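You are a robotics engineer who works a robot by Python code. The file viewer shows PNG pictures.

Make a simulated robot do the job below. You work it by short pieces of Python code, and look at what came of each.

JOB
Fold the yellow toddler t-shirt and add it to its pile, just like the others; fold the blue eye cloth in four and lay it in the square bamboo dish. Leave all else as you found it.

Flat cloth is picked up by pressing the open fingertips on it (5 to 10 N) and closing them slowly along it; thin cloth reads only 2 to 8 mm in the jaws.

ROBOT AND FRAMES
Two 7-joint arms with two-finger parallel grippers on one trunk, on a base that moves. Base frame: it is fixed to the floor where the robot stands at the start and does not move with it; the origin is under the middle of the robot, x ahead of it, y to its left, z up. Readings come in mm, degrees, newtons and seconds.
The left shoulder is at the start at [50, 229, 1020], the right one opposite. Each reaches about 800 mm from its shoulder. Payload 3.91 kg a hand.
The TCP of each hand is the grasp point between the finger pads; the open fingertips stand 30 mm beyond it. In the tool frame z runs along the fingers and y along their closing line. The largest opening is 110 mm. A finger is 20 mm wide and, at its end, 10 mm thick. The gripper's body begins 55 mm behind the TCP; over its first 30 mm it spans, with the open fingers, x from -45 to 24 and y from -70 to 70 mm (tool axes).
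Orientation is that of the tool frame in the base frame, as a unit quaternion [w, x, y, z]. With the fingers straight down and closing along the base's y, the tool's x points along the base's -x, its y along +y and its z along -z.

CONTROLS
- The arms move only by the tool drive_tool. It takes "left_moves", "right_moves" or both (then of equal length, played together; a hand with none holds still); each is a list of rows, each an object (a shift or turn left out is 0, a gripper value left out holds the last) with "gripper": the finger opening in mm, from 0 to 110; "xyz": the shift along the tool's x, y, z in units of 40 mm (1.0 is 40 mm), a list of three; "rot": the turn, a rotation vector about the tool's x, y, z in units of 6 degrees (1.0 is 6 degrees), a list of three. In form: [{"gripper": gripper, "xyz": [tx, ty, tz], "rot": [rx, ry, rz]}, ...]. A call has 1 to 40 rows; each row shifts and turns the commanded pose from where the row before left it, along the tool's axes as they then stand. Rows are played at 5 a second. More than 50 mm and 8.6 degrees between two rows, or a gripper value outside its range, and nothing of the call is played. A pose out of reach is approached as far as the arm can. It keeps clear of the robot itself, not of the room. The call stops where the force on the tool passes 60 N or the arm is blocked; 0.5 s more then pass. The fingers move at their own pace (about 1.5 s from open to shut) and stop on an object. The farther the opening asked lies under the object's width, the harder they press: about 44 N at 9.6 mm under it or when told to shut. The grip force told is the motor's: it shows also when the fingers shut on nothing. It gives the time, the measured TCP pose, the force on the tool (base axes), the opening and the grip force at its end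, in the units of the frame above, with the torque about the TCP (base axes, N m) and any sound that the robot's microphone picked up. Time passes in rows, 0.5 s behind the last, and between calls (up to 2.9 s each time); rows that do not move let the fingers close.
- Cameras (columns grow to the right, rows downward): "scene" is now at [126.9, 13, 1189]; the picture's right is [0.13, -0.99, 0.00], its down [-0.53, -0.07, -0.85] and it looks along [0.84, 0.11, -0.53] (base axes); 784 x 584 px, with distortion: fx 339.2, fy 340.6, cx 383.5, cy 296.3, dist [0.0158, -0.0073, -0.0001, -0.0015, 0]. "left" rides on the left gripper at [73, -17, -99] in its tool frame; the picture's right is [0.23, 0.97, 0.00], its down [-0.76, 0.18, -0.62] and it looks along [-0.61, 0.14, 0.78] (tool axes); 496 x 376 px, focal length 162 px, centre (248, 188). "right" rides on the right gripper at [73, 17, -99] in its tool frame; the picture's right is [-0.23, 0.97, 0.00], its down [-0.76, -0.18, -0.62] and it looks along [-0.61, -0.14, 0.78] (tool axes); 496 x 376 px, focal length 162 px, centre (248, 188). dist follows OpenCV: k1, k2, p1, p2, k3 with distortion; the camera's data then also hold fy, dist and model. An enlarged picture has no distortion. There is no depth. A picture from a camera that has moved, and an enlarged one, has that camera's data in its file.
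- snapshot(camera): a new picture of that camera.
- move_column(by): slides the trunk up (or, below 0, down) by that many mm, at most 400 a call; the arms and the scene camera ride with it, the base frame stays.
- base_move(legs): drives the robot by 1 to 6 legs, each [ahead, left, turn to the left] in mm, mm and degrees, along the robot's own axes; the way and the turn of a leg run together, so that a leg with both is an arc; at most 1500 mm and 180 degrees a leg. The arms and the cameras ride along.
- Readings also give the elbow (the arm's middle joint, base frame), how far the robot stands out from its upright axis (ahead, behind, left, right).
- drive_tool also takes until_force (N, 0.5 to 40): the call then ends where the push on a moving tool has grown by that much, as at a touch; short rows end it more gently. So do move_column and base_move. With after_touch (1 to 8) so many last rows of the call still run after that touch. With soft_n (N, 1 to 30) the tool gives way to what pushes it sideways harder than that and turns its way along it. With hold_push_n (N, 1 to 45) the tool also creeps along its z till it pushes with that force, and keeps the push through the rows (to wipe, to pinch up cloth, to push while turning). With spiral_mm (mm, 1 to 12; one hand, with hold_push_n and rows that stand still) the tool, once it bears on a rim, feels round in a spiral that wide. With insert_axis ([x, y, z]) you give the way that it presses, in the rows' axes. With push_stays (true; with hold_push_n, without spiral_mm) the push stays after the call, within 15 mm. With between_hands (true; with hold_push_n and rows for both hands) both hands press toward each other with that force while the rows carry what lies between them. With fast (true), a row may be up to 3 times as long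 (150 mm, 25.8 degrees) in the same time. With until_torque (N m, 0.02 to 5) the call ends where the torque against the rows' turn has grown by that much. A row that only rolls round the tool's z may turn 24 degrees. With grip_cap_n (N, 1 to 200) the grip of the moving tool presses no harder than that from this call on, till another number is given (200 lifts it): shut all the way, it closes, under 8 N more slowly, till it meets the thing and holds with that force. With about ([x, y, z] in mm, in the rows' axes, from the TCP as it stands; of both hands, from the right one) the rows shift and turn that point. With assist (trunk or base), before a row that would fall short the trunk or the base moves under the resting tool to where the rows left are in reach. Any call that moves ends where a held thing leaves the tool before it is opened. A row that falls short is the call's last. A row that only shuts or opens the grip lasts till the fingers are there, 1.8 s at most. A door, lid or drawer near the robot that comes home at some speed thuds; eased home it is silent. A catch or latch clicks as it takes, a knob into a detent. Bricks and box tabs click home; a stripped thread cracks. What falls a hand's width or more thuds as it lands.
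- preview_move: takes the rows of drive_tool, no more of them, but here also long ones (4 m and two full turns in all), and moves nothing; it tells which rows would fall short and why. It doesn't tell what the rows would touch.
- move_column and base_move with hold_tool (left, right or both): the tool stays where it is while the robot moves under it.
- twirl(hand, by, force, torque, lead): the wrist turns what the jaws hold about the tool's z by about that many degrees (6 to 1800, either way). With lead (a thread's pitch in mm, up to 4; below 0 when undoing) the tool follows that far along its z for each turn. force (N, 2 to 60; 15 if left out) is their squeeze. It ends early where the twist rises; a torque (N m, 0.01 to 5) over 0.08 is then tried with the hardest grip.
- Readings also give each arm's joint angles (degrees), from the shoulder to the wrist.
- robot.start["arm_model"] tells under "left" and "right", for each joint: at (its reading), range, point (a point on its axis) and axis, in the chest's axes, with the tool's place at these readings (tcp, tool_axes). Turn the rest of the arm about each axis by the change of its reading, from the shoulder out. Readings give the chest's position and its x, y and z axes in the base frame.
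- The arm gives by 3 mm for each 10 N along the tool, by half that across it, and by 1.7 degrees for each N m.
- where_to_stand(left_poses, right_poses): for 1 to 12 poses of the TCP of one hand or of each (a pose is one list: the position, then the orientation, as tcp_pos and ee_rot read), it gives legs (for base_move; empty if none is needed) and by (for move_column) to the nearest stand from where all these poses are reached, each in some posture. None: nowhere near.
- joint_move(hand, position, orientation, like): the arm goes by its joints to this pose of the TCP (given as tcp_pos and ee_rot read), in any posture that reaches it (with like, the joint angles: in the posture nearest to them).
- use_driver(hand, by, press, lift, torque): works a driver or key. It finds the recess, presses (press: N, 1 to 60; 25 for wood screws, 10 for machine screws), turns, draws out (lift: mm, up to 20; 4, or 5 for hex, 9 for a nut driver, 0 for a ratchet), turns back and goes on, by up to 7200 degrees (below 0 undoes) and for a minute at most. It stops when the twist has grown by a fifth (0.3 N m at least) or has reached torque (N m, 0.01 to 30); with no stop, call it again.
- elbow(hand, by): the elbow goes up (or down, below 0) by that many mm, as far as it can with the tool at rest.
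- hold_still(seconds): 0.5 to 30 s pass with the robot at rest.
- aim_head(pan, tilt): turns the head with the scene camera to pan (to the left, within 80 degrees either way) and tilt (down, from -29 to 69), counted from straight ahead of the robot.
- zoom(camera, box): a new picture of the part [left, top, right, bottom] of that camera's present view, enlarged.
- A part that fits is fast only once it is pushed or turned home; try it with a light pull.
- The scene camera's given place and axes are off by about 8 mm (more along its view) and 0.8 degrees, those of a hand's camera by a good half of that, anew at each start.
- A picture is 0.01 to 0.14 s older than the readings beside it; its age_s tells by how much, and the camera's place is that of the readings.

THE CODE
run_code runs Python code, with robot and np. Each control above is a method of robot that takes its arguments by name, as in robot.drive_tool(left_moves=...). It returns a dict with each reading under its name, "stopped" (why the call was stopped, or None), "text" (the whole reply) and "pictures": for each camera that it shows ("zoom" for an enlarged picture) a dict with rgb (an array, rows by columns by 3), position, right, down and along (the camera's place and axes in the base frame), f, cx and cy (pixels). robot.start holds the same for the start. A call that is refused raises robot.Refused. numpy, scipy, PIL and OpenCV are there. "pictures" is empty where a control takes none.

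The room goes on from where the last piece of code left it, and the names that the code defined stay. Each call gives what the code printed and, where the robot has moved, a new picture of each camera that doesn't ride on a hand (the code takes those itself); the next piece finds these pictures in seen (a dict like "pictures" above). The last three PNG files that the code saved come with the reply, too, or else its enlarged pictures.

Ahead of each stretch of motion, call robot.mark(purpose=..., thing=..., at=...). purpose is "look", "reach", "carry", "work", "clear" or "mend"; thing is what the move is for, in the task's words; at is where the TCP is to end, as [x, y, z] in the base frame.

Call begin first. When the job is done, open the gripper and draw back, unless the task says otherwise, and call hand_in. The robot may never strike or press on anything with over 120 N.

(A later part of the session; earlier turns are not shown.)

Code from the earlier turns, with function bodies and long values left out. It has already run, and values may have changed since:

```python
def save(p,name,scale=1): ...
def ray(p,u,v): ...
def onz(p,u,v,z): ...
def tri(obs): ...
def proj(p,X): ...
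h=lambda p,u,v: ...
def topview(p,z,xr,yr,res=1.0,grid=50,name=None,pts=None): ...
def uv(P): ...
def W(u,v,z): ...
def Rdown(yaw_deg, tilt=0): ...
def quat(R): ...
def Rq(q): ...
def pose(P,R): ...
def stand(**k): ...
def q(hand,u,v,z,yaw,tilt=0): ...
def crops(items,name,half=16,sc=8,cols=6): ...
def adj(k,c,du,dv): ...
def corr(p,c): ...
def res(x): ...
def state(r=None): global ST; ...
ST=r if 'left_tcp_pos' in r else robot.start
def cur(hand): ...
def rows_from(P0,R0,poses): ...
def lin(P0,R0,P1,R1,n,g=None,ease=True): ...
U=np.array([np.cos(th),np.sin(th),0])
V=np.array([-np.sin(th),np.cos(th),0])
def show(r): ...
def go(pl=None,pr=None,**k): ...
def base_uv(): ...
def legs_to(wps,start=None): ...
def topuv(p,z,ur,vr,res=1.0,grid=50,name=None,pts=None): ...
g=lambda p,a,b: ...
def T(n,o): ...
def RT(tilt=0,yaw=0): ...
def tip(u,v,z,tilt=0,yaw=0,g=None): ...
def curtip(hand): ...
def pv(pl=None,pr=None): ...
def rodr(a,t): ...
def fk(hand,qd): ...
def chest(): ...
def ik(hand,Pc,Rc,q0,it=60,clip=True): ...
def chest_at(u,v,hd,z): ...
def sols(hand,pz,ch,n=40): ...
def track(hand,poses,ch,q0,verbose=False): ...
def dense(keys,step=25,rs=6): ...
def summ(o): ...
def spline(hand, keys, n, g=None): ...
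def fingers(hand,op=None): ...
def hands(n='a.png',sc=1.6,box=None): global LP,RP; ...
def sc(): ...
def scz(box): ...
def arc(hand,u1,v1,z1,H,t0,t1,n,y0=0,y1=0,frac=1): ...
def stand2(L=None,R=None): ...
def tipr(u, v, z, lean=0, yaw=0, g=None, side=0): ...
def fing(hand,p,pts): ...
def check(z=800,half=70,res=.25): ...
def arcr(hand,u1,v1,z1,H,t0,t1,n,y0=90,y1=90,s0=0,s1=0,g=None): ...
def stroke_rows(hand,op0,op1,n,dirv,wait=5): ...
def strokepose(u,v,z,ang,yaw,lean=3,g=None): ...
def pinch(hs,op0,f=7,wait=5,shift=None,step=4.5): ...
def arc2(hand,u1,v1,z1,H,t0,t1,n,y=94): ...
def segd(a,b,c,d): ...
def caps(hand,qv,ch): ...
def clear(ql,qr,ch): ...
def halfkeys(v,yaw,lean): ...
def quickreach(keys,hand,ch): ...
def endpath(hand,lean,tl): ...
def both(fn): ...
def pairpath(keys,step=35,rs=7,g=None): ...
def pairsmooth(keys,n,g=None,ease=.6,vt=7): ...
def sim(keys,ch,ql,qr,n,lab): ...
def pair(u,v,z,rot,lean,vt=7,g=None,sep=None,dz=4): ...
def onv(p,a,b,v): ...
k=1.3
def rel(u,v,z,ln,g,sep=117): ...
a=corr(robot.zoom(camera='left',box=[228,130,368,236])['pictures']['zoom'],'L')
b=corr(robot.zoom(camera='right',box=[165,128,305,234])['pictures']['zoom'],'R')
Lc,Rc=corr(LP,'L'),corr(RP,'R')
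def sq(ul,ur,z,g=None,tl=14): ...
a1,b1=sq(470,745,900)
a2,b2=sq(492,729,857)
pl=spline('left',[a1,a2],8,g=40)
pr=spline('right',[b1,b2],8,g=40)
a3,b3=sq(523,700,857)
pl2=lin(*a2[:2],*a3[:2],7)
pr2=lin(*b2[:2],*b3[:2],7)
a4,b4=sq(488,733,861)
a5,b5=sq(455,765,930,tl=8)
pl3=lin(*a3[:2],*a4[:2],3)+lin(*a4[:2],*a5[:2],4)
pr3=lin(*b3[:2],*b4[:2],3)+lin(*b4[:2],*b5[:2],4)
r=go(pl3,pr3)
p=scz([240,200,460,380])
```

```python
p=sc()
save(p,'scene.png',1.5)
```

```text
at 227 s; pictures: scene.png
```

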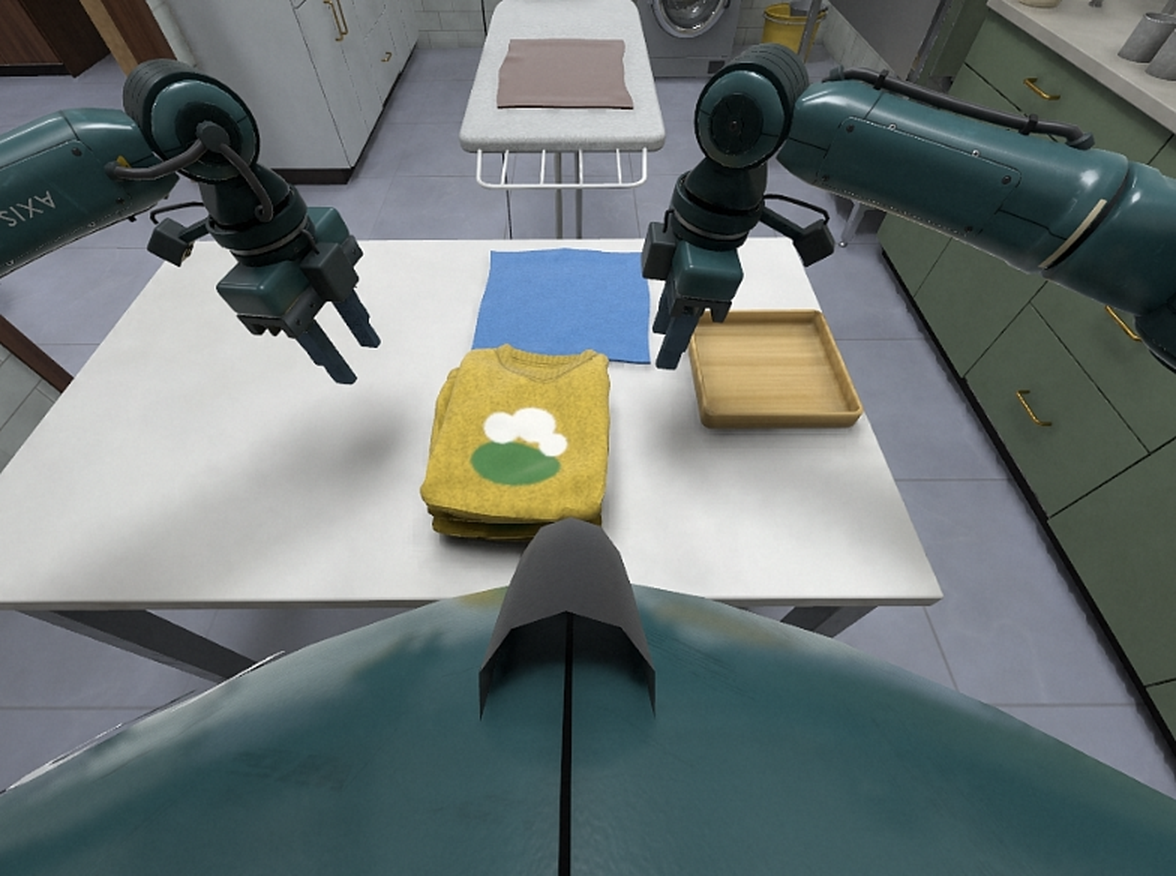

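```python
print([k for k in ST.keys()])
print(base_uv(), curtip('left'), curtip('right'))
p=scz([270,140,600,386])
topuv(p,797,(400,1060),(-520,20),0.7,50,'top.png')
```

```text
['stopped', 'text', 'time', 'left_tcp_pos', 'left_ee_rot', 'left_ft_force', 'left_moment', 'left_opening', 'left_finger_force', 'left_joint angles', 'left_elbow', 'right_tcp_pos', 'right_ee_rot', 'right_ft_force', 'right_moment', 'right_opening', 'right_finger_force', 'right_joint angles', 'right_elbow', "left joints allow a turn about the tool's z of", "right joints allow a turn about the tool's z of", 'trunk travel left (down, up)', 'robot x, y, heading', 'stands out', 'chest position', 'chest axes', 'head pan, tilt', 'stops so far', 'pictures']
(np.float64(670.4365192716466), np.float64(-908.6488996194015), np.float64(90.48120814458662)) [ 456.31 -427.94  930.31] [ 764.98 -409.94  935.89]
at 227 s; pictures: top.png
```

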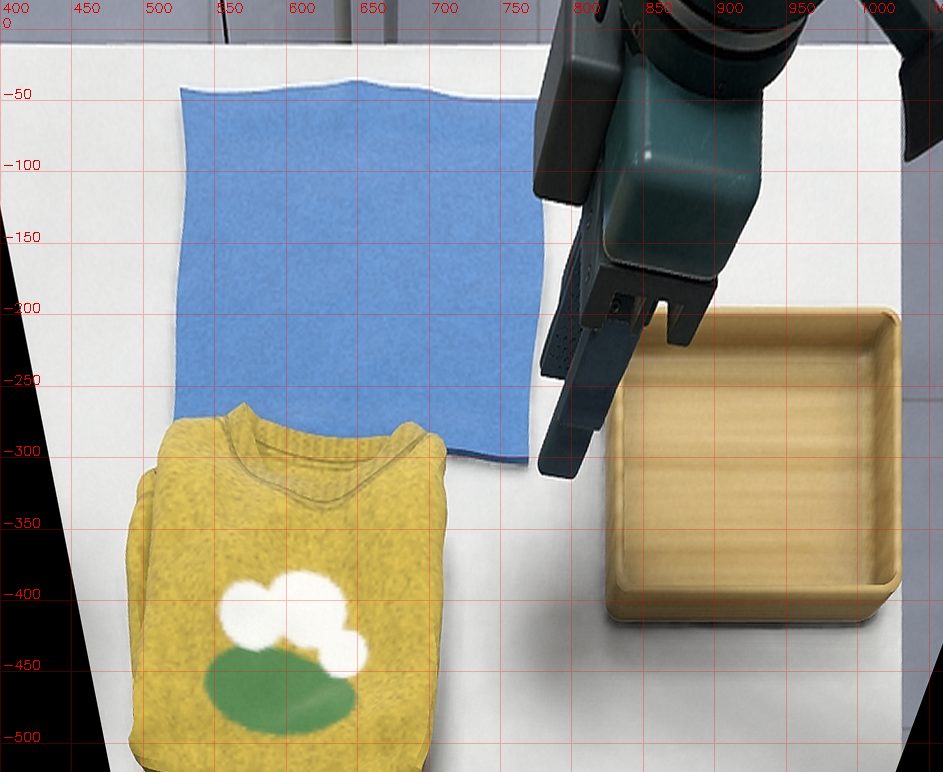

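```python
ch0=(np.array(ST['chest position']),np.array(ST['chest axes']).T)
print(uv(ch0[0]),ST['trunk travel left (down, up)'],ST['stands out'])
qL=np.array(ST['left_joint angles']);qR=np.array(ST['right_joint angles']);print(qL,qR)
print([uv(ch0[0]+ch0[1]@x).round() for x in fk('right',qR)[2]])
def plan(bu,cz,du=-345,dv=-172):
    ch=chest_at(bu,-803,90,cz)
    cu0,cu1,cv0,cv1=522+du,775+du,-301+dv,-46+dv
    drag=dense([tipr(580,-245,900,0,135),tipr(580,-245,800,0,135),tipr(330,-235,800,0,135),tipr(290,-270,800,0,135),tipr(580+du,-245+dv,800,0,135)])
    o=track('right',drag,ch,qR);print(bu,cz,'drag',summ(o));q=o[-1][3]
    f1R=dense([drag[-1],tipr(cu1-15,cv1-15,830,0,90),tipr(cu1-15,cv1-15,800,0,90),tipr(cu1-15,(cv0+cv1)/2,900,16,90),tipr(cu1-15,cv0,806,32,90)])
    o=track('right',f1R,ch,q);print('  f1R',summ(o));q=o[-1][3]
    f1L=dense([tipr(cu0+15,cv1-15,900,0,270),tipr(cu0+15,cv1-15,800,0,270),tipr(cu0+15,(cv0+cv1)/2,900,16,270),tipr(cu0+15,cv0,806,32,270)])
    o=track('left',f1L,ch,qL);print('  f1L270',summ(o))
    f1L=dense([tipr(cu0+15,cv1-15,900,0,255),tipr(cu0+15,cv1-15,900,0,90),tipr(cu0+15,cv1-15,800,0,90),tipr(cu0+15,(cv0+cv1)/2,900,16,90),tipr(cu0+15,cv0,806,32,90)])
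    o=track('left',f1L,ch,qL);print('  f1L90',summ(o));ql=o[-1][3]
    vm=cv0+64
    for yw in (0,180):
        f2=dense([f1L[-1],tipr(cu1-15,vm,850,0,yw),tipr(cu1-15,vm,800,0,yw),tipr((cu0+cu1)/2,vm,900,0,yw,None,17),tipr(cu0,vm,810,0,yw,None,35)])
        o=track('left',f2,ch,ql);print('  f2L',yw,summ(o))
    c=dense([f1R[-1],tipr((cu0+cu1)/2,vm,850,0,0),tipr((cu0+cu1)/2,vm,800,0,0),tipr((cu0+cu1)/2+60,vm,1030,0,0),tipr(700,-300,1030,0,50),tipr(918,-270,940,0,90),tipr(918,-384,806,25,90)])
    o=track('right',c,ch,q);print('  carry',summ(o))
for bu,cz in((380,1177),(380,1100),(400,1140)): plan(bu,cz)
```

```text
[ 672.49 -909.09 1176.4 ] [-397.0, 106.0] [550.0, 300.0, 520.0, 430.0]
[ 75.7  48.8 -75.6  97.2 -93.3  88.7 121.7] [ 79.3  30.5 -79.   89.8  84.9 -88.5 -29.5]
[array([ 837., -858., 1176.]), array([ 901., -858., 1176.]), array([ 948., -779., 1162.]), array([1040., -584., 1129.]), array([ 969., -517., 1135.]), array([ 796., -410., 1154.]), array([ 788., -410., 1099.])]
380 1177 drag err 0.001 margin 4 j2 at 15/26 elbowz>=1071
  f1R err 0.000 margin 11 j2 at 0/28 elbowz>=1070
  f1L270 err 0.172 margin 0 j5 at 17/19 elbowz>=999
  f1L90 err 0.074 margin 0 j5 at 46/47 elbowz>=1107
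  f2L 0 err 0.068 margin 0 j5 at 0/33 elbowz>=1108
  f2L 180 err 0.068 margin 0 j5 at 0/33 elbowz>=1101
  carry err 0.000 margin 18 j4 at 0/62 elbowz>=1080
380 1100 drag err 0.000 margin 10 j2 at 18/26 elbowz>=1060
  f1R err 0.000 margin 10 j4 at 27/28 elbowz>=1060
  f1L270 err 0.196 margin 0 j4 at 17/19 elbowz>=940
  f1L90 err 0.209 margin 0 j4 at 45/47 elbowz>=1067
  f2L 0 err 0.208 margin 0 j4 at 0/33 elbowz>=1066
  f2L 180 err 0.208 margin 0 j4 at 0/33 elbowz>=1066
  carry err 0.000 margin 10 j4 at 0/62 elbowz>=1089
400 1140 drag err 0.001 margin 1 j2 at 15/26 elbowz>=1060
  f1R err 0.000 margin 8 j2 at 0/28 elbowz>=1059
  f1L270 err 0.056 margin 0 j4 at 18/19 elbowz>=987
  f1L90 err 0.044 margin 0 j4 at 46/47 elbowz>=1080
  f2L 0 err 0.044 margin 0 j4 at 0/33 elbowz>=1079
  f2L 180 err 0.044 margin 0 j4 at 0/33 elbowz>=1076
  carry err 0.000 margin 17 j4 at 0/62 elbowz>=1086
at 227 s; pictures: none, as the robot has not moved
```

```python
for bu,cz,du,dv in((330,1177,-335,-155),(330,1220,-335,-165),(360,1220,-335,-165),(300,1200,-335,-165)): plan(bu,cz,du,dv)
```

```text
330 1177 drag err 0.000 margin 18 j2 at 18/25 elbowz>=1084
  f1R err 0.000 margin 13 j4 at 27/28 elbowz>=1074
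  f1L270 err 0.147 margin 0 j5 at 17/19 elbowz>=975
  f1L90 err 0.001 margin 6 j5 at 46/47 elbowz>=1110
  f2L 0 err 0.001 margin 6 j5 at 0/33 elbowz>=1090
  f2L 180 err 0.001 margin 6 j5 at 0/33 elbowz>=1089
  carry err 0.000 margin 13 j4 at 0/61 elbowz>=1068
330 1220 drag err 0.001 margin 15 j2 at 15/25 elbowz>=1091
  f1R err 0.001 margin 18 j4 at 27/28 elbowz>=1073
  f1L270 err 0.297 margin 0 j5 at 17/19 elbowz>=1011
  f1L90 err 0.000 margin 0 j5 at 46/47 elbowz>=1130
  f2L 0 err 0.001 margin 1 j5 at 0/33 elbowz>=1111
  f2L 180 err 0.000 margin 1 j5 at 0/33 elbowz>=1099
  carry err 0.001 margin 18 j4 at 0/61 elbowz>=1062
360 1220 drag err 4.572 margin 0 j2 at 16/25 elbowz>=1076
  f1R err 5.181 margin 0 j2 at 0/28 elbowz>=1088
  f1L270 err 0.286 margin 0 j5 at 17/19 elbowz>=1022
  f1L90 err 0.059 margin 0 j5 at 46/47 elbowz>=1132
  f2L 0 err 0.046 margin 0 j5 at 0/33 elbowz>=1118
  f2L 180 err 0.046 margin 0 j5 at 0/33 elbowz>=1104
  carry err 6.050 margin 0 j2 at 0/61 elbowz>=1489
300 1200 drag err 0.000 margin 23 j2 at 18/25 elbowz>=1091
  f1R err 0.000 margin 13 j4 at 27/28 elbowz>=1072
  f1L270 err 0.260 margin 0 j5 at 17/19 elbowz>=984
  f1L90 err 0.001 margin 6 j5 at 46/47 elbowz>=1121
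  f2L 0 err 0.000 margin 7 j5 at 0/33 elbowz>=1094
  f2L 180 err 0.000 margin 7 j5 at 0/33 elbowz>=1089
  carry err 1.142 margin 0 j4 at 52/61 elbowz>=1060
at 227 s; pictures: none, as the robot has not moved
```

```python
robot.mark(purpose='reach',thing='blue eye cloth',at=[float(x) for x in W(583,-235,830)])
r=robot.base_move(legs=legs_to([(330,-806,90)]));show(r)
print(base_uv(),curtip('left'),curtip('right'))
p=sc();topuv(p,797,(100,1060),(-640,20),0.9,50,'top.png')
```

```text
stopped None; time 230.3; left_tcp_pos [678.1, -187.5, 959.3]; right_tcp_pos [981.4, -92.0, 964.8]; left_opening 39.8; right_opening 39.4; left_ft_force [0.0, 0.0, -0.1]; right_ft_force [-0.1, 0.7, 0.2]; left_finger_force 0.0; right_finger_force 0.1; left_elbow [508.9, -458.2, 1127.2]; right_elbow [1285.9, -194.1, 1128.0]; robot x, y, heading [1013.1, -602.0, 104.7]; stands out [550.0, 300.0, 520.0, 430.0]; chest position [1010.2, -599.4, 1176.3]; 
(np.float64(337.26979248934964), np.float64(-809.7412044426852), np.float64(89.78120814458661)) [ 124.54 -323.02  929.61] [ 433.71 -308.72  935.1 ]
at 230 s; pictures: scene, top.png
```

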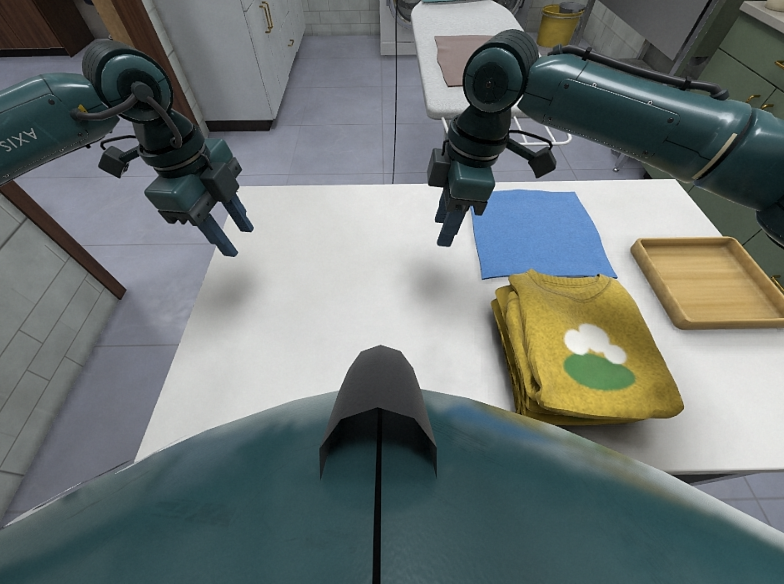

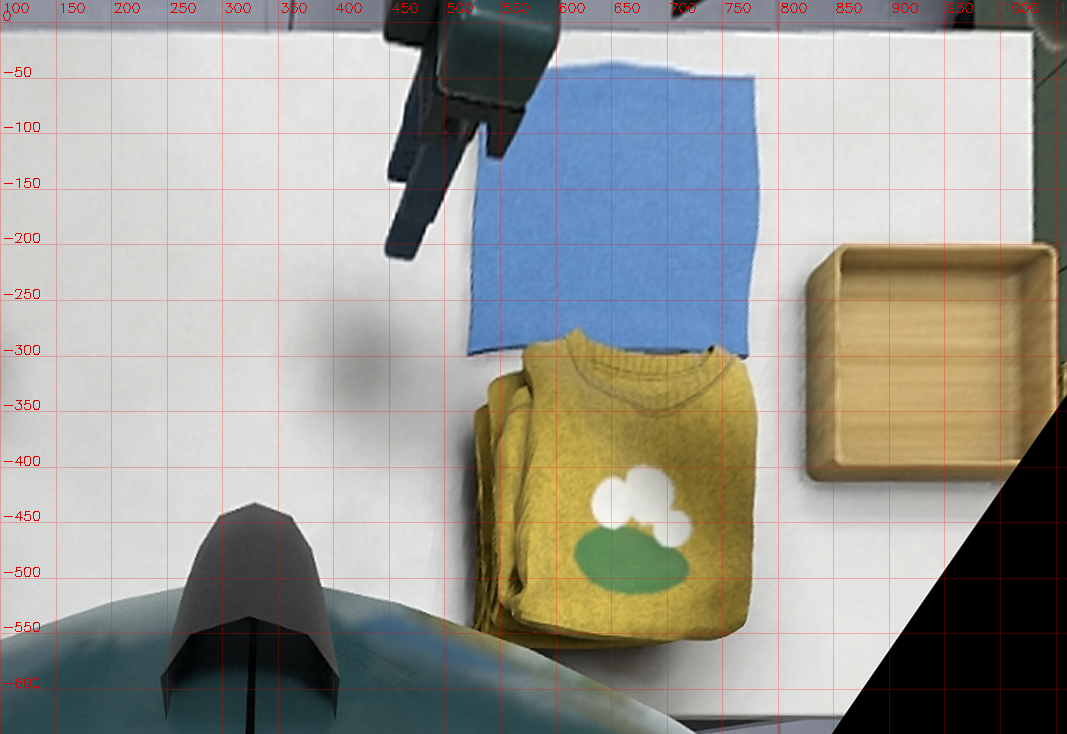

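```python
robot.mark(purpose='reach',thing='blue eye cloth',at=[float(x) for x in tipr(583,-230,812,0,135)[0]])
n=14
pr=spline('right',[tipr(520,-245,895,0,120),tipr(578,-229,842,0,135),tipr(583,-230,812,0,135)],n,100)
pl=lin(*cur('left'),*tipr(45,-270,915,0,172)[:2],n,33)
if 'every row' in pv(pl,pr):
    r=go(pl,pr);show(r);print(curtip('left'),curtip('right'))
    p=corr(robot.snapshot(camera='right')['pictures']['right'],'R')
    save(p,'a.png',2)
    topuv(p,799,(480,720),(-360,-120),.35,20,'top.png',pts=[uv(f) for f in fingers('right')])
```

```text
every row is in reach
stopped None; time 233.6; left_tcp_pos [591.6, -155.4, 944.5]; right_tcp_pos [1101.5, 21.6, 842.0]; left_opening 32.6; right_opening 100.0; left_ft_force [-0.2, 0.1, -0.1]; right_ft_force [-0.1, 0.8, 0.3]; left_finger_force 0.1; right_finger_force 0.0; left_elbow [514.0, -446.1, 1133.9]; right_elbow [1291.0, -202.9, 1096.1]; robot x, y, heading [1012.9, -602.0, 104.7]; stands out [640.0, 300.0, 510.0, 430.0]; chest position [1009.8, -599.5, 1176.2]; 
[  44.95 -269.68  914.5 ] [ 583.18 -229.94  812.  ]
at 234 s; pictures: scene, a.png, top.png
```

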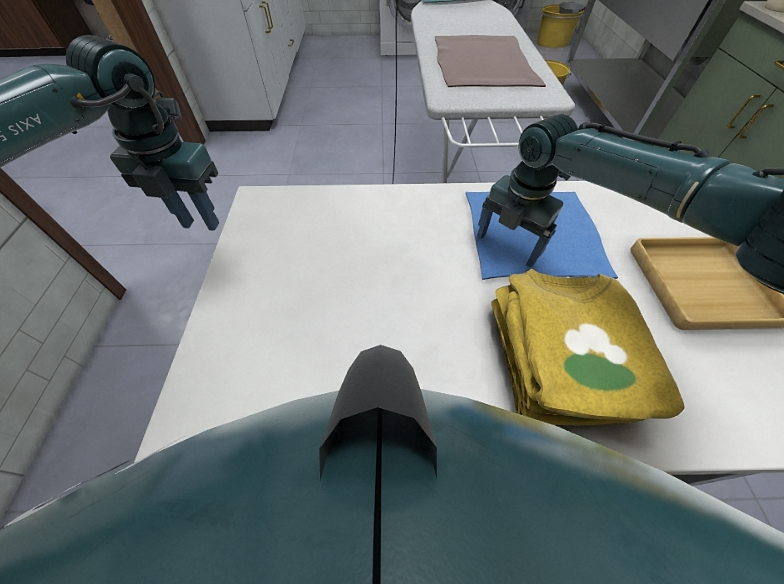

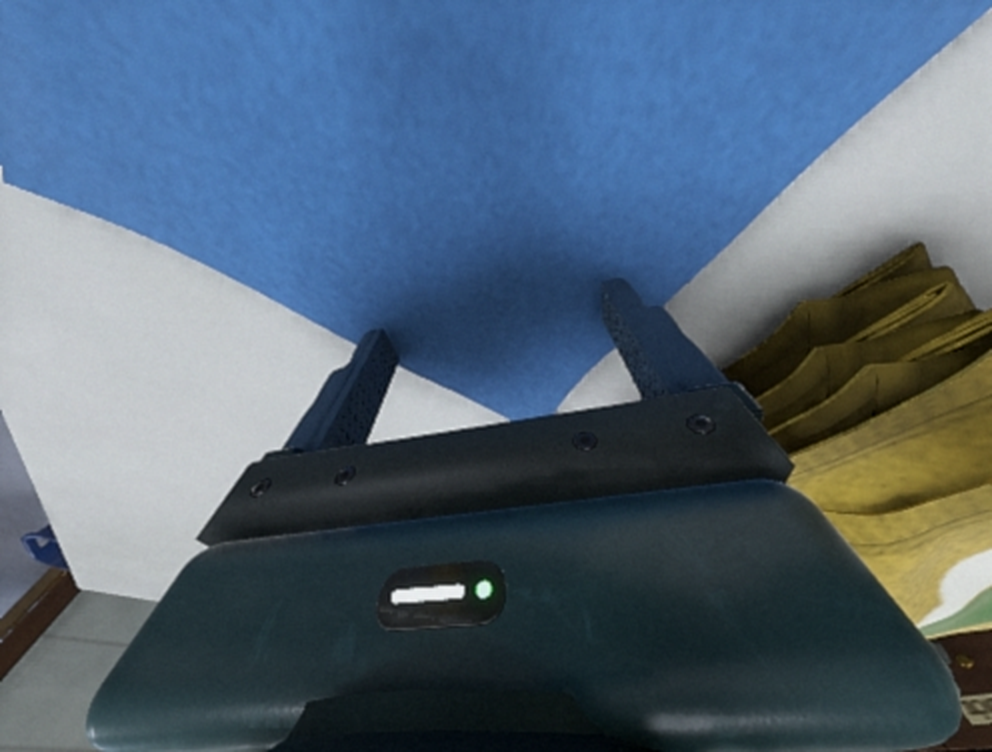

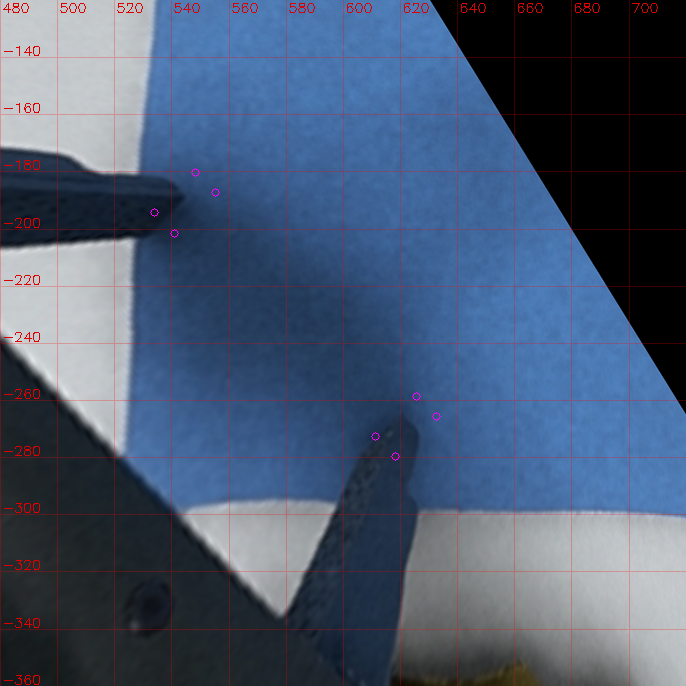

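```python
a=curtip('right')
robot.mark(purpose='carry',thing='blue eye cloth',at=[float(x) for x in tipr(313,-232,803,0,135)[0]])
P0,R0=cur('right')
pr=[(P0,R0,None)]*6+lin(P0,R0,P0+U*(-270)+V*(-2),R0,15)
r=go(None,pr,hold_push_n=6);show(r);print(curtip('right'),r['right_moment'])
p=sc();topuv(p,797,(100,800),(-560,20),0.7,50,'top.png')
save(robot.snapshot(camera='right')['pictures']['right'],'a.png',1.6)
```

```text
stopped None; time 238.2; left_tcp_pos [591.9, -156.2, 945.5]; right_tcp_pos [841.0, -51.2, 834.7]; left_opening 32.6; right_opening 100.0; left_ft_force [-0.2, 0.1, -0.1]; right_ft_force [1.6, 0.7, 6.0]; left_finger_force 0.1; right_finger_force 0.1; left_elbow [514.0, -446.1, 1133.9]; right_elbow [1067.1, -238.0, 1086.9]; robot x, y, heading [1012.8, -602.0, 104.7]; stands out [640.0, 300.0, 510.0, 300.0]; chest position [1009.8, -600.3, 1176.1]; 
[ 312.91 -233.23  804.7 ] [-0.15, -0.07, 0.01]
at 238 s; pictures: scene, top.png, a.png
```

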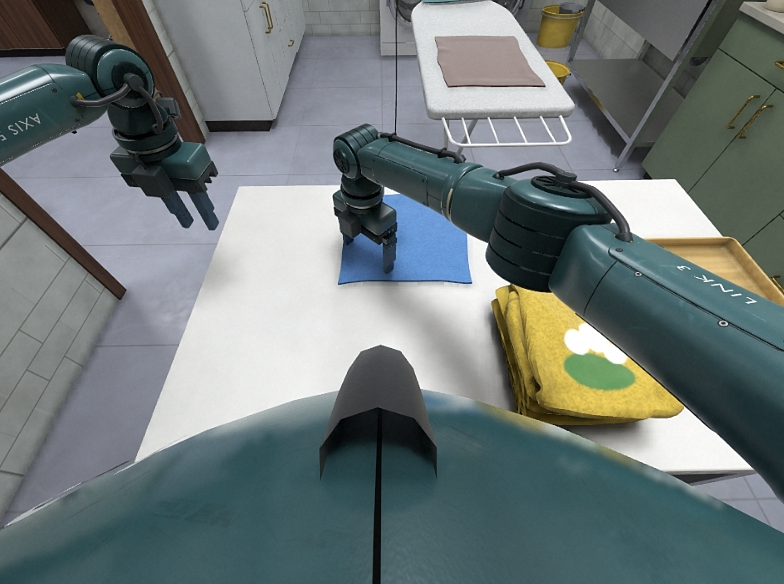

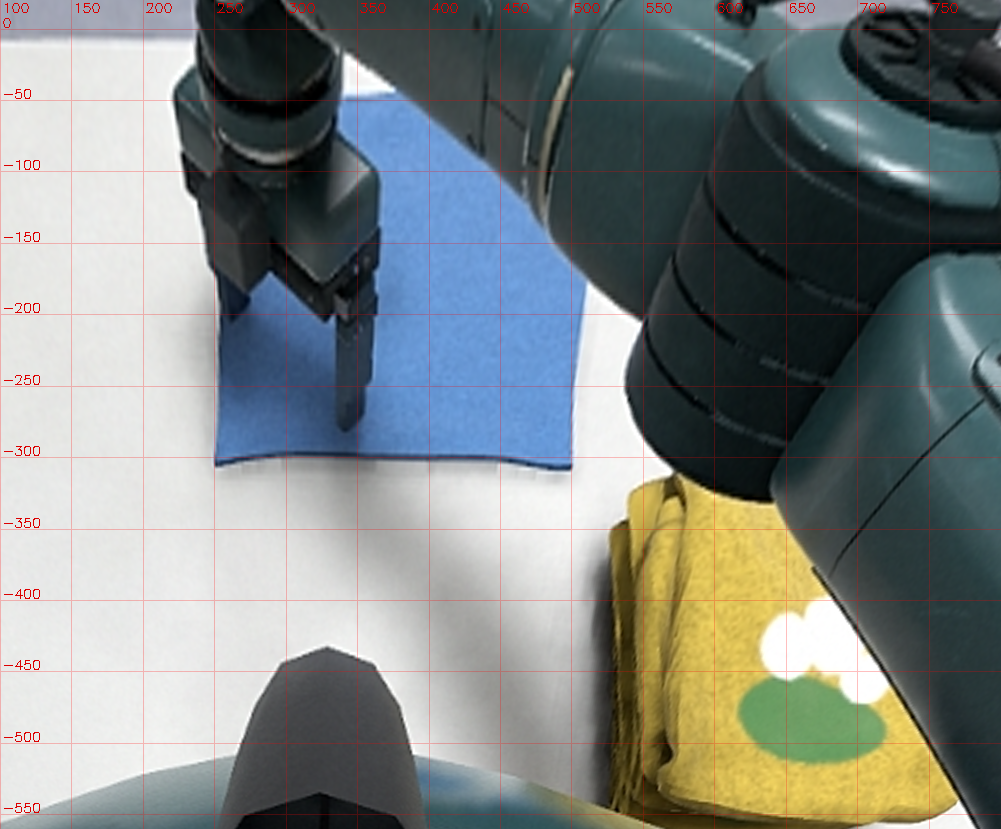

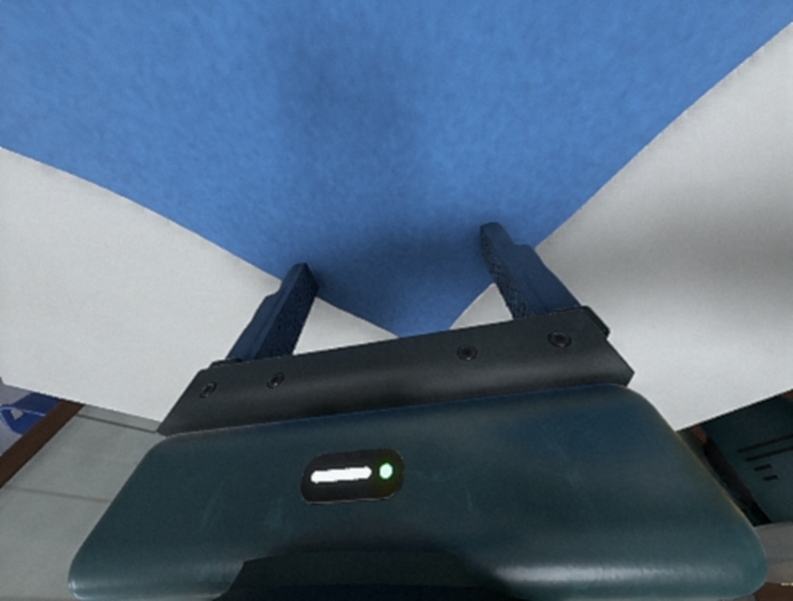

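```python
a=curtip('right')
robot.mark(purpose='carry',thing='blue eye cloth',at=[float(x) for x in tipr(a[0]-62,a[1]-152,803,0,135)[0]])
P0,R0=cur('right')
n=11;pr=[]
for i in range(1,n+1):
    t=i/n;t=.5*t+.5*(3*t*t-2*t**3)
    q=2*t*(1-t)*np.array([-60,-15])+t*t*np.array([-62,-152])
    pr.append((P0+U*q[0]+V*q[1],R0,None))
r=go(None,pr,hold_push_n=6);show(r);print(curtip('right'),r['right_moment'])
p=scz([230,150,560,396]);topuv(p,798,(120,560),(-520,-140),0.45,20,'top.png')
save(robot.snapshot(camera='left')['pictures']['left'],'a.png',1.6)
```

```text
stopped None; time 240.9; left_tcp_pos [591.8, -155.9, 945.2]; right_tcp_pos [818.6, -213.7, 834.1]; left_opening 32.6; right_opening 100.0; left_ft_force [-0.2, 0.2, -0.1]; right_ft_force [-1.1, 2.2, 6.5]; left_finger_force 0.0; right_finger_force 0.0; left_elbow [514.0, -446.1, 1133.9]; right_elbow [1117.2, -228.9, 1049.1]; robot x, y, heading [1012.8, -602.0, 104.7]; stands out [640.0, 300.0, 510.0, 300.0]; chest position [1009.7, -599.8, 1176.1]; 
[ 249.39 -384.37  804.1 ] [-0.2, -0.2, 0.05]
at 241 s; pictures: scene, top.png, a.png
```

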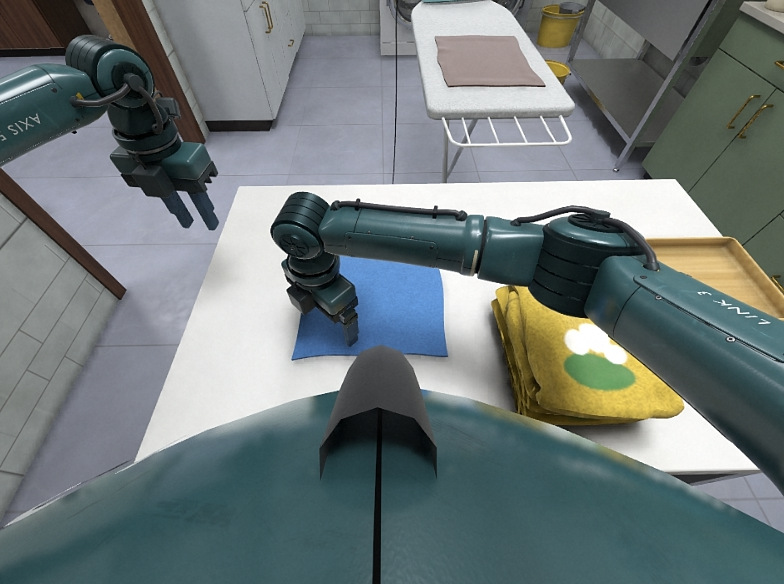

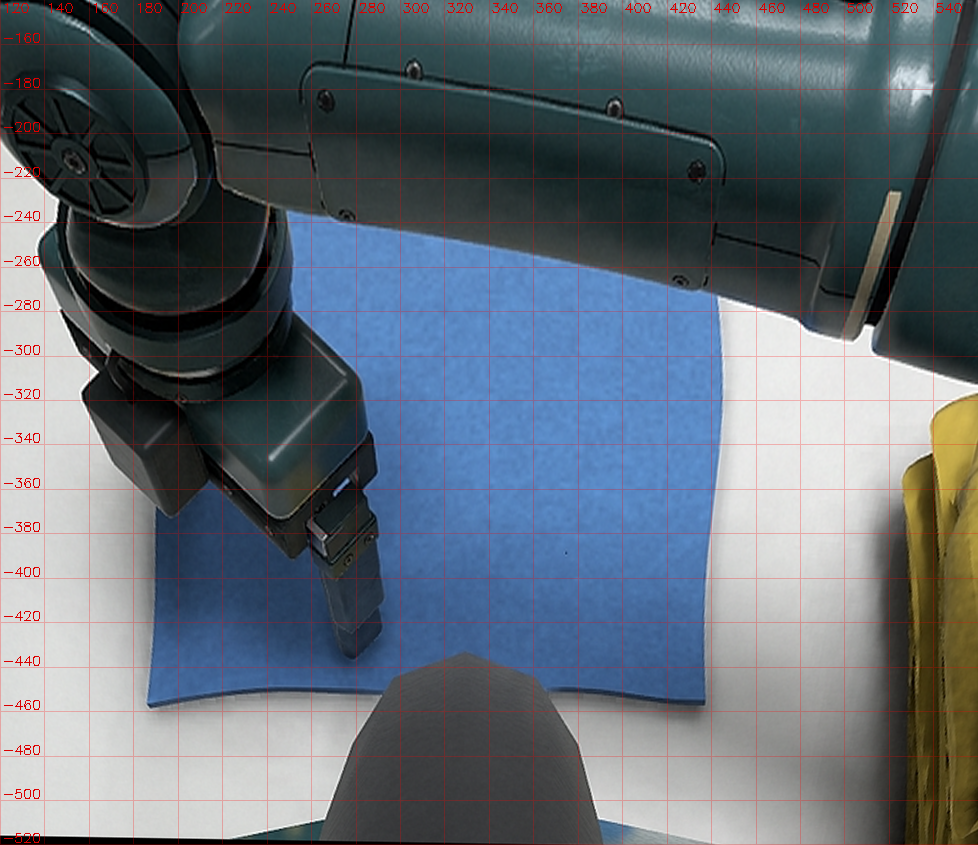

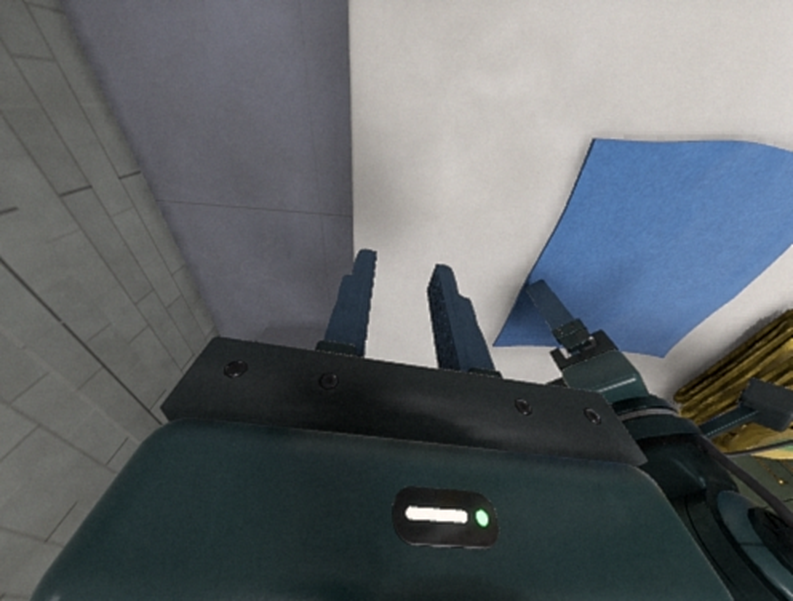

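```python
a=curtip('right')
robot.mark(purpose='reach',thing='blue eye cloth',at=[float(x) for x in tipr(428,-221,814,0,90)[0]])
n=15
pr=spline('right',[tipr(a[0]+2,a[1]+2,826,0,135),tipr(340,-300,862,0,112),tipr(422,-226,836,0,91),tipr(428,-221,814,0,90)],n)
pr=[(P,R,(100 if i<2 else 32)) for i,(P,R,g) in enumerate(pr)]
pl=spline('left',[tipr(130,-245,880,0,125),tipr(200,-226,828,0,92),tipr(204,-225,808,0,90)],n,32)
if 'every row' in pv(pl,pr):
    r=go(pl,pr);show(r);print(curtip('left'),curtip('right'))
    p=scz([230,150,560,396]);topuv(p,798,(120,560),(-520,-140),0.45,20,'a.png')
    check(799,60,.22)
```

```text
every row is in reach
stopped None; time 244.4; left_tcp_pos [733.6, -71.4, 837.5]; right_tcp_pos [950.7, -9.9, 840.7]; left_opening 32.6; right_opening 32.0; left_ft_force [-0.1, 0.2, -0.4]; right_ft_force [-0.1, 0.4, 0.2]; left_finger_force 0.0; right_finger_force 0.1; left_elbow [632.2, -347.0, 1088.0]; right_elbow [1176.0, -205.0, 1070.1]; robot x, y, heading [1012.9, -602.0, 104.7]; stands out [640.0, 300.0, 370.0, 330.0]; chest position [1009.7, -599.8, 1175.4]; 
[ 203.84 -225.2   807.5 ] [ 429.28 -221.58  810.7 ]
at 244 s; pictures: scene, a.png, top.png
```

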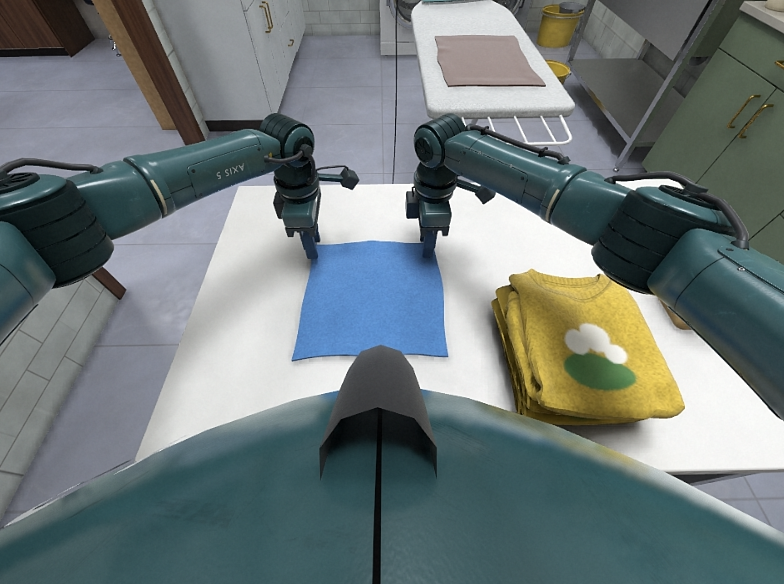

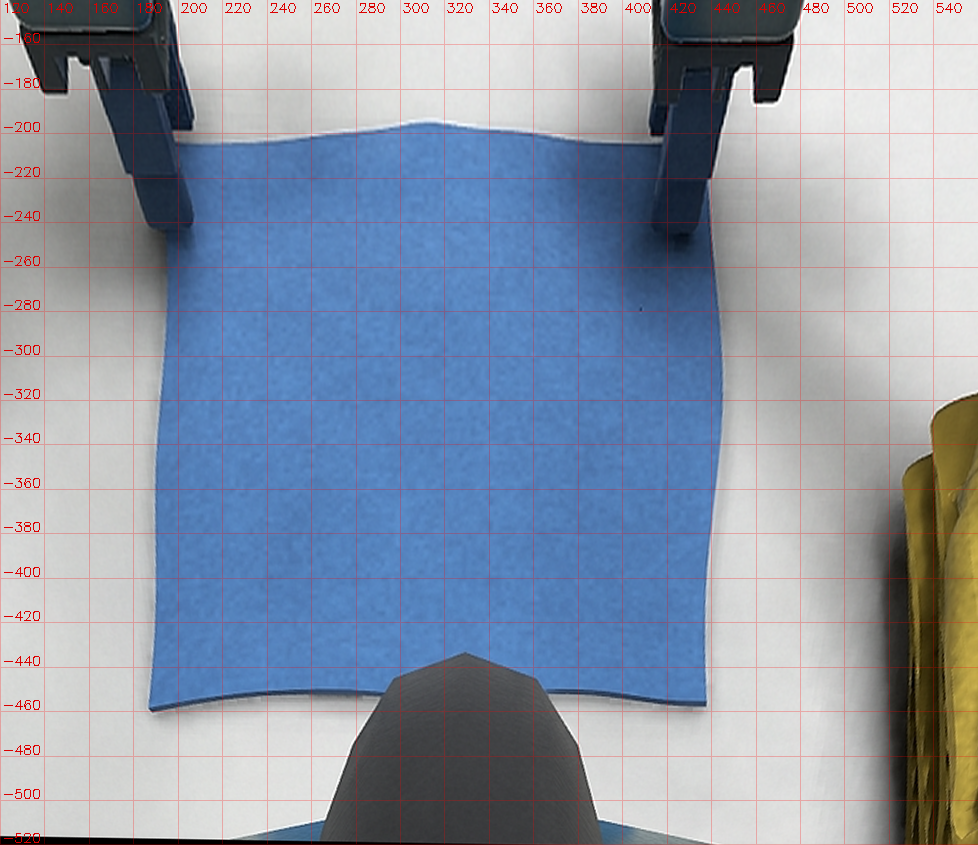

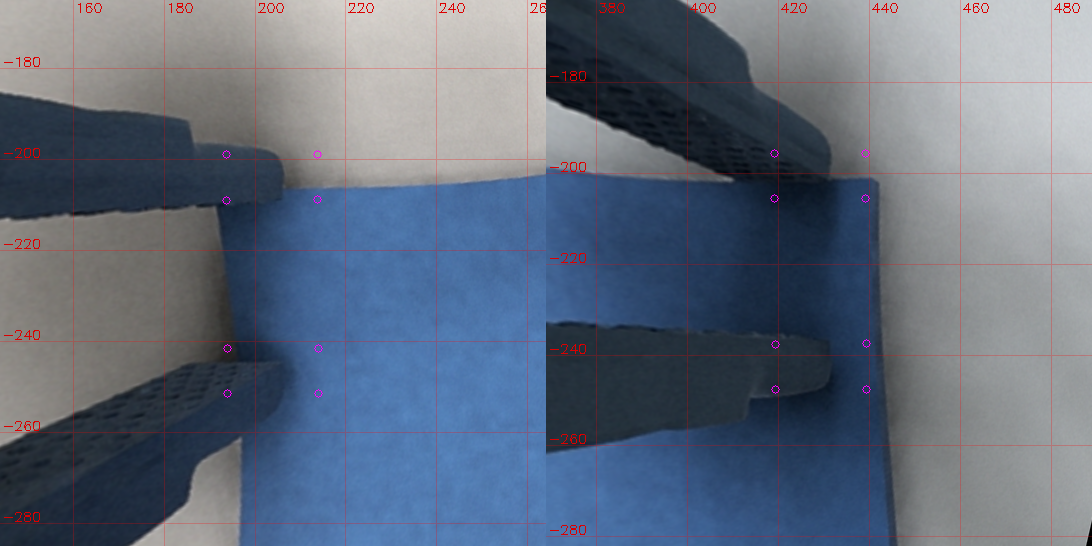

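```python
def pinch2(hs,op0,pre,f=7,wait=5,shift=None,step=4.5,**kw):
    ops=[o for o in np.arange(op0-step,5.9,-step)]+[0,0,0];a={}
    for hand in hs:
        R=cur(hand)[1];p_=pre.get(hand,(0,0))
        rows=[dict(xyz=[float(x) for x in R.T@(U*p_[0]+V*p_[1])/40])]+[dict(xyz=[0,0,0]) for _ in range(wait-1)]
        s=(0.6,0) if not shift or hand not in shift else shift[hand]
        n=len(ops)-2
        d=R.T@(U*s[0]+V*s[1])/40/n
        rows+=[dict(gripper=float(o),xyz=[float(x) for x in (d if i<n else d*0)]) for i,o in enumerate(ops)]
        a[hand+'_moves']=rows
    r=robot.drive_tool(**a,hold_push_n=f,**kw);show(r);print(curtip('left'),curtip('right'));return r
robot.mark(purpose='work',thing='blue eye cloth',at=[float(x) for x in tipr(427,-235,804,0,90)[0]])
r=pinch2(['left','right'],32,dict(left=(5,-4),right=(-2,-3.5)),f=7,wait=6,shift=dict(left=(0,-10),right=(0,-10)))
p=scz([230,150,560,396]);topuv(p,798,(120,560),(-520,-140),0.45,20,'a.png')
hands('b.png',1.3,box=[138,60,358,227])
```

```text
stopped None; time 247.4; left_tcp_pos [742.5, -82.6, 828.3]; right_tcp_pos [950.7, -24.3, 835.1]; left_opening 2.4; right_opening 3.7; left_ft_force [0.4, 2.1, 6.3]; right_ft_force [-1.5, 1.5, 6.8]; left_finger_force 44.1; right_finger_force 28.9; left_elbow [627.2, -351.9, 1082.0]; right_elbow [1188.1, -206.1, 1063.2]; robot x, y, heading [1012.8, -602.0, 104.7]; stands out [630.0, 300.0, 370.0, 340.0]; chest position [1010.1, -600.5, 1175.6]; 
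[ 209.57 -238.19  798.3 ] [ 425.46 -235.42  805.1 ]
at 247 s; pictures: scene, a.png, b.png
```

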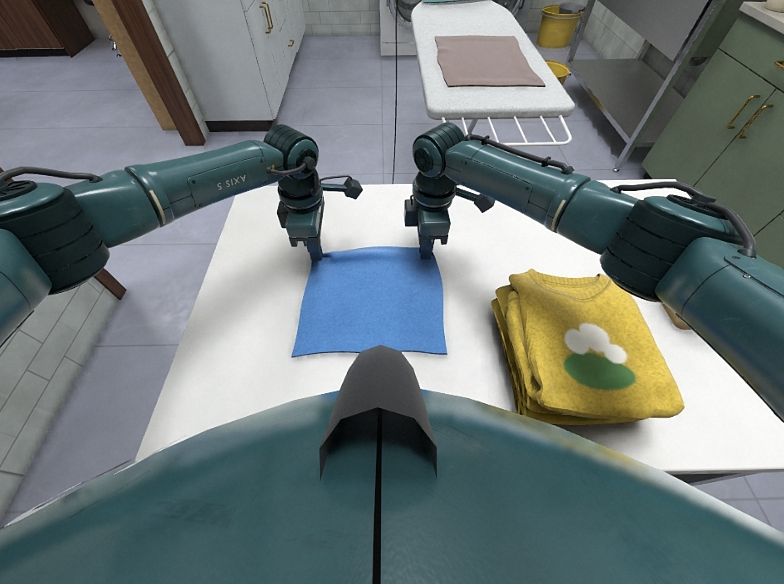

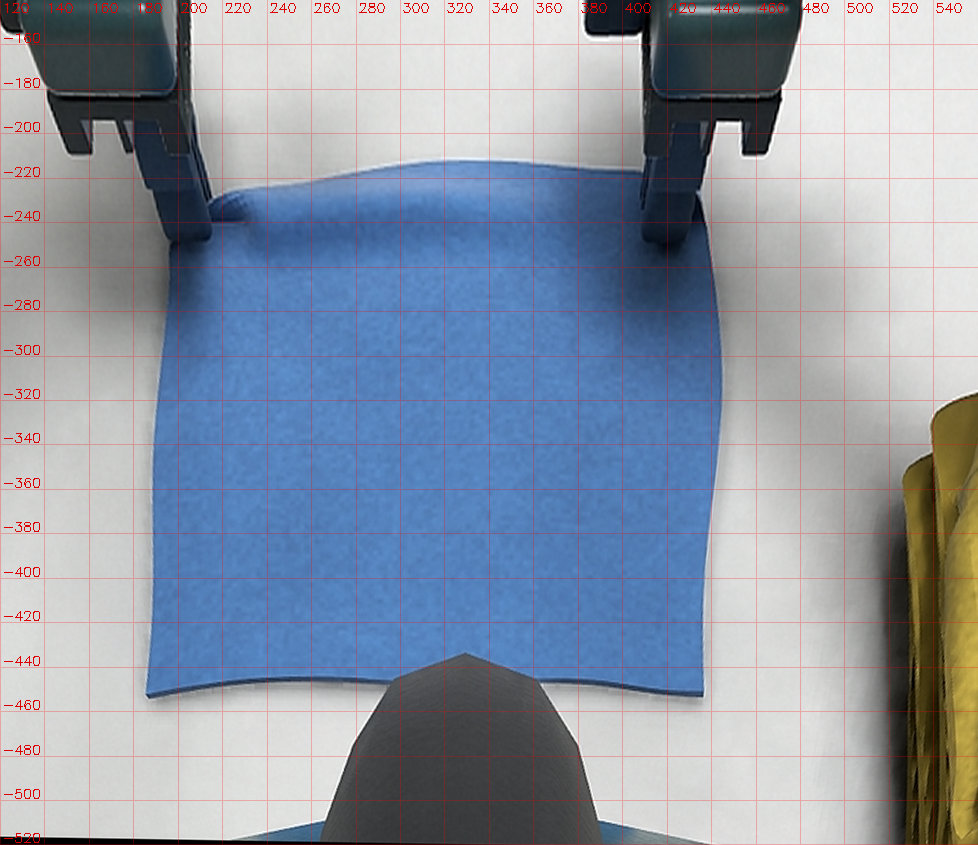

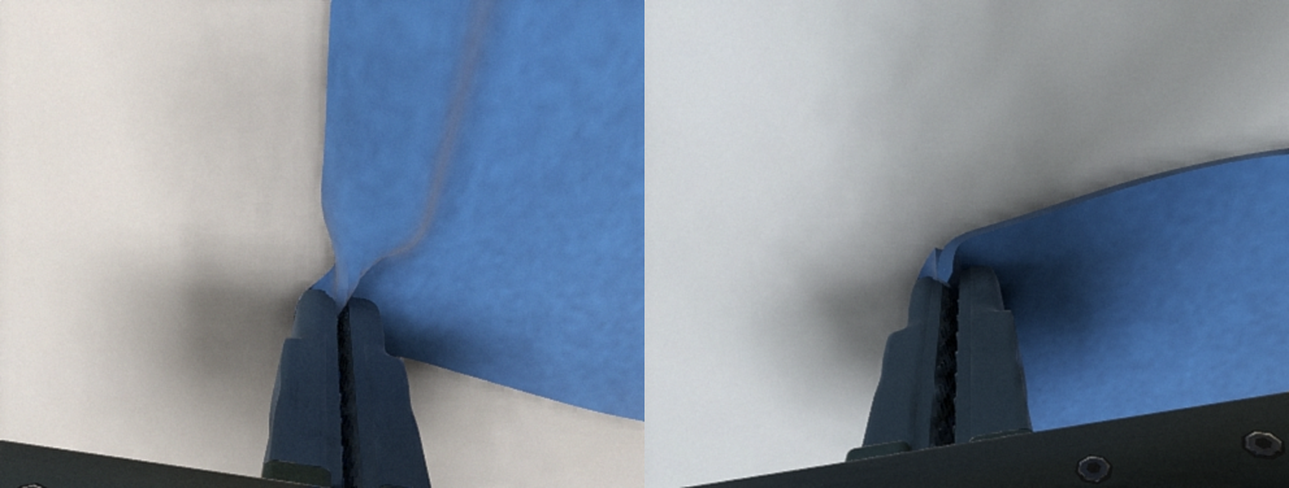

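```python
robot.mark(purpose='work',thing='blue eye cloth',at=[float(x) for x in tipr(426,-392,822,32,90)[0]])
n=14
pl=arcr('left',207,-395,816,62,0,32,n,g=0);pr=arcr('right',426,-392,822,62,0,32,n,g=0)
if 'every row' in pv(pl,pr):
    r=go(pl,pr,grip_cap_n=35);show(r);print(curtip('left'),curtip('right'))
    p=scz([230,190,560,436]);topuv(p,800,(120,520),(-520,-240),0.4,20,'a.png')
    hands('b.png',1.5)
```

```text
every row is in reach
stopped None; time 250.6; left_tcp_pos [785.1, -251.4, 838.3]; right_tcp_pos [995.2, -191.3, 845.5]; left_opening 2.4; right_opening 3.1; left_ft_force [3.0, 0.9, 1.1]; right_ft_force [-2.5, -0.2, 1.4]; left_finger_force 43.8; right_finger_force 44.4; left_elbow [534.2, -449.0, 1064.0]; right_elbow [1318.0, -240.9, 1025.9]; robot x, y, heading [1012.9, -602.0, 104.7]; stands out [420.0, 300.0, 490.0, 440.0]; chest position [1009.8, -599.7, 1177.0]; 
[ 207.34 -396.34  812.87] [ 425.67 -392.55  819.95]
at 251 s; pictures: scene, a.png, b.png
```

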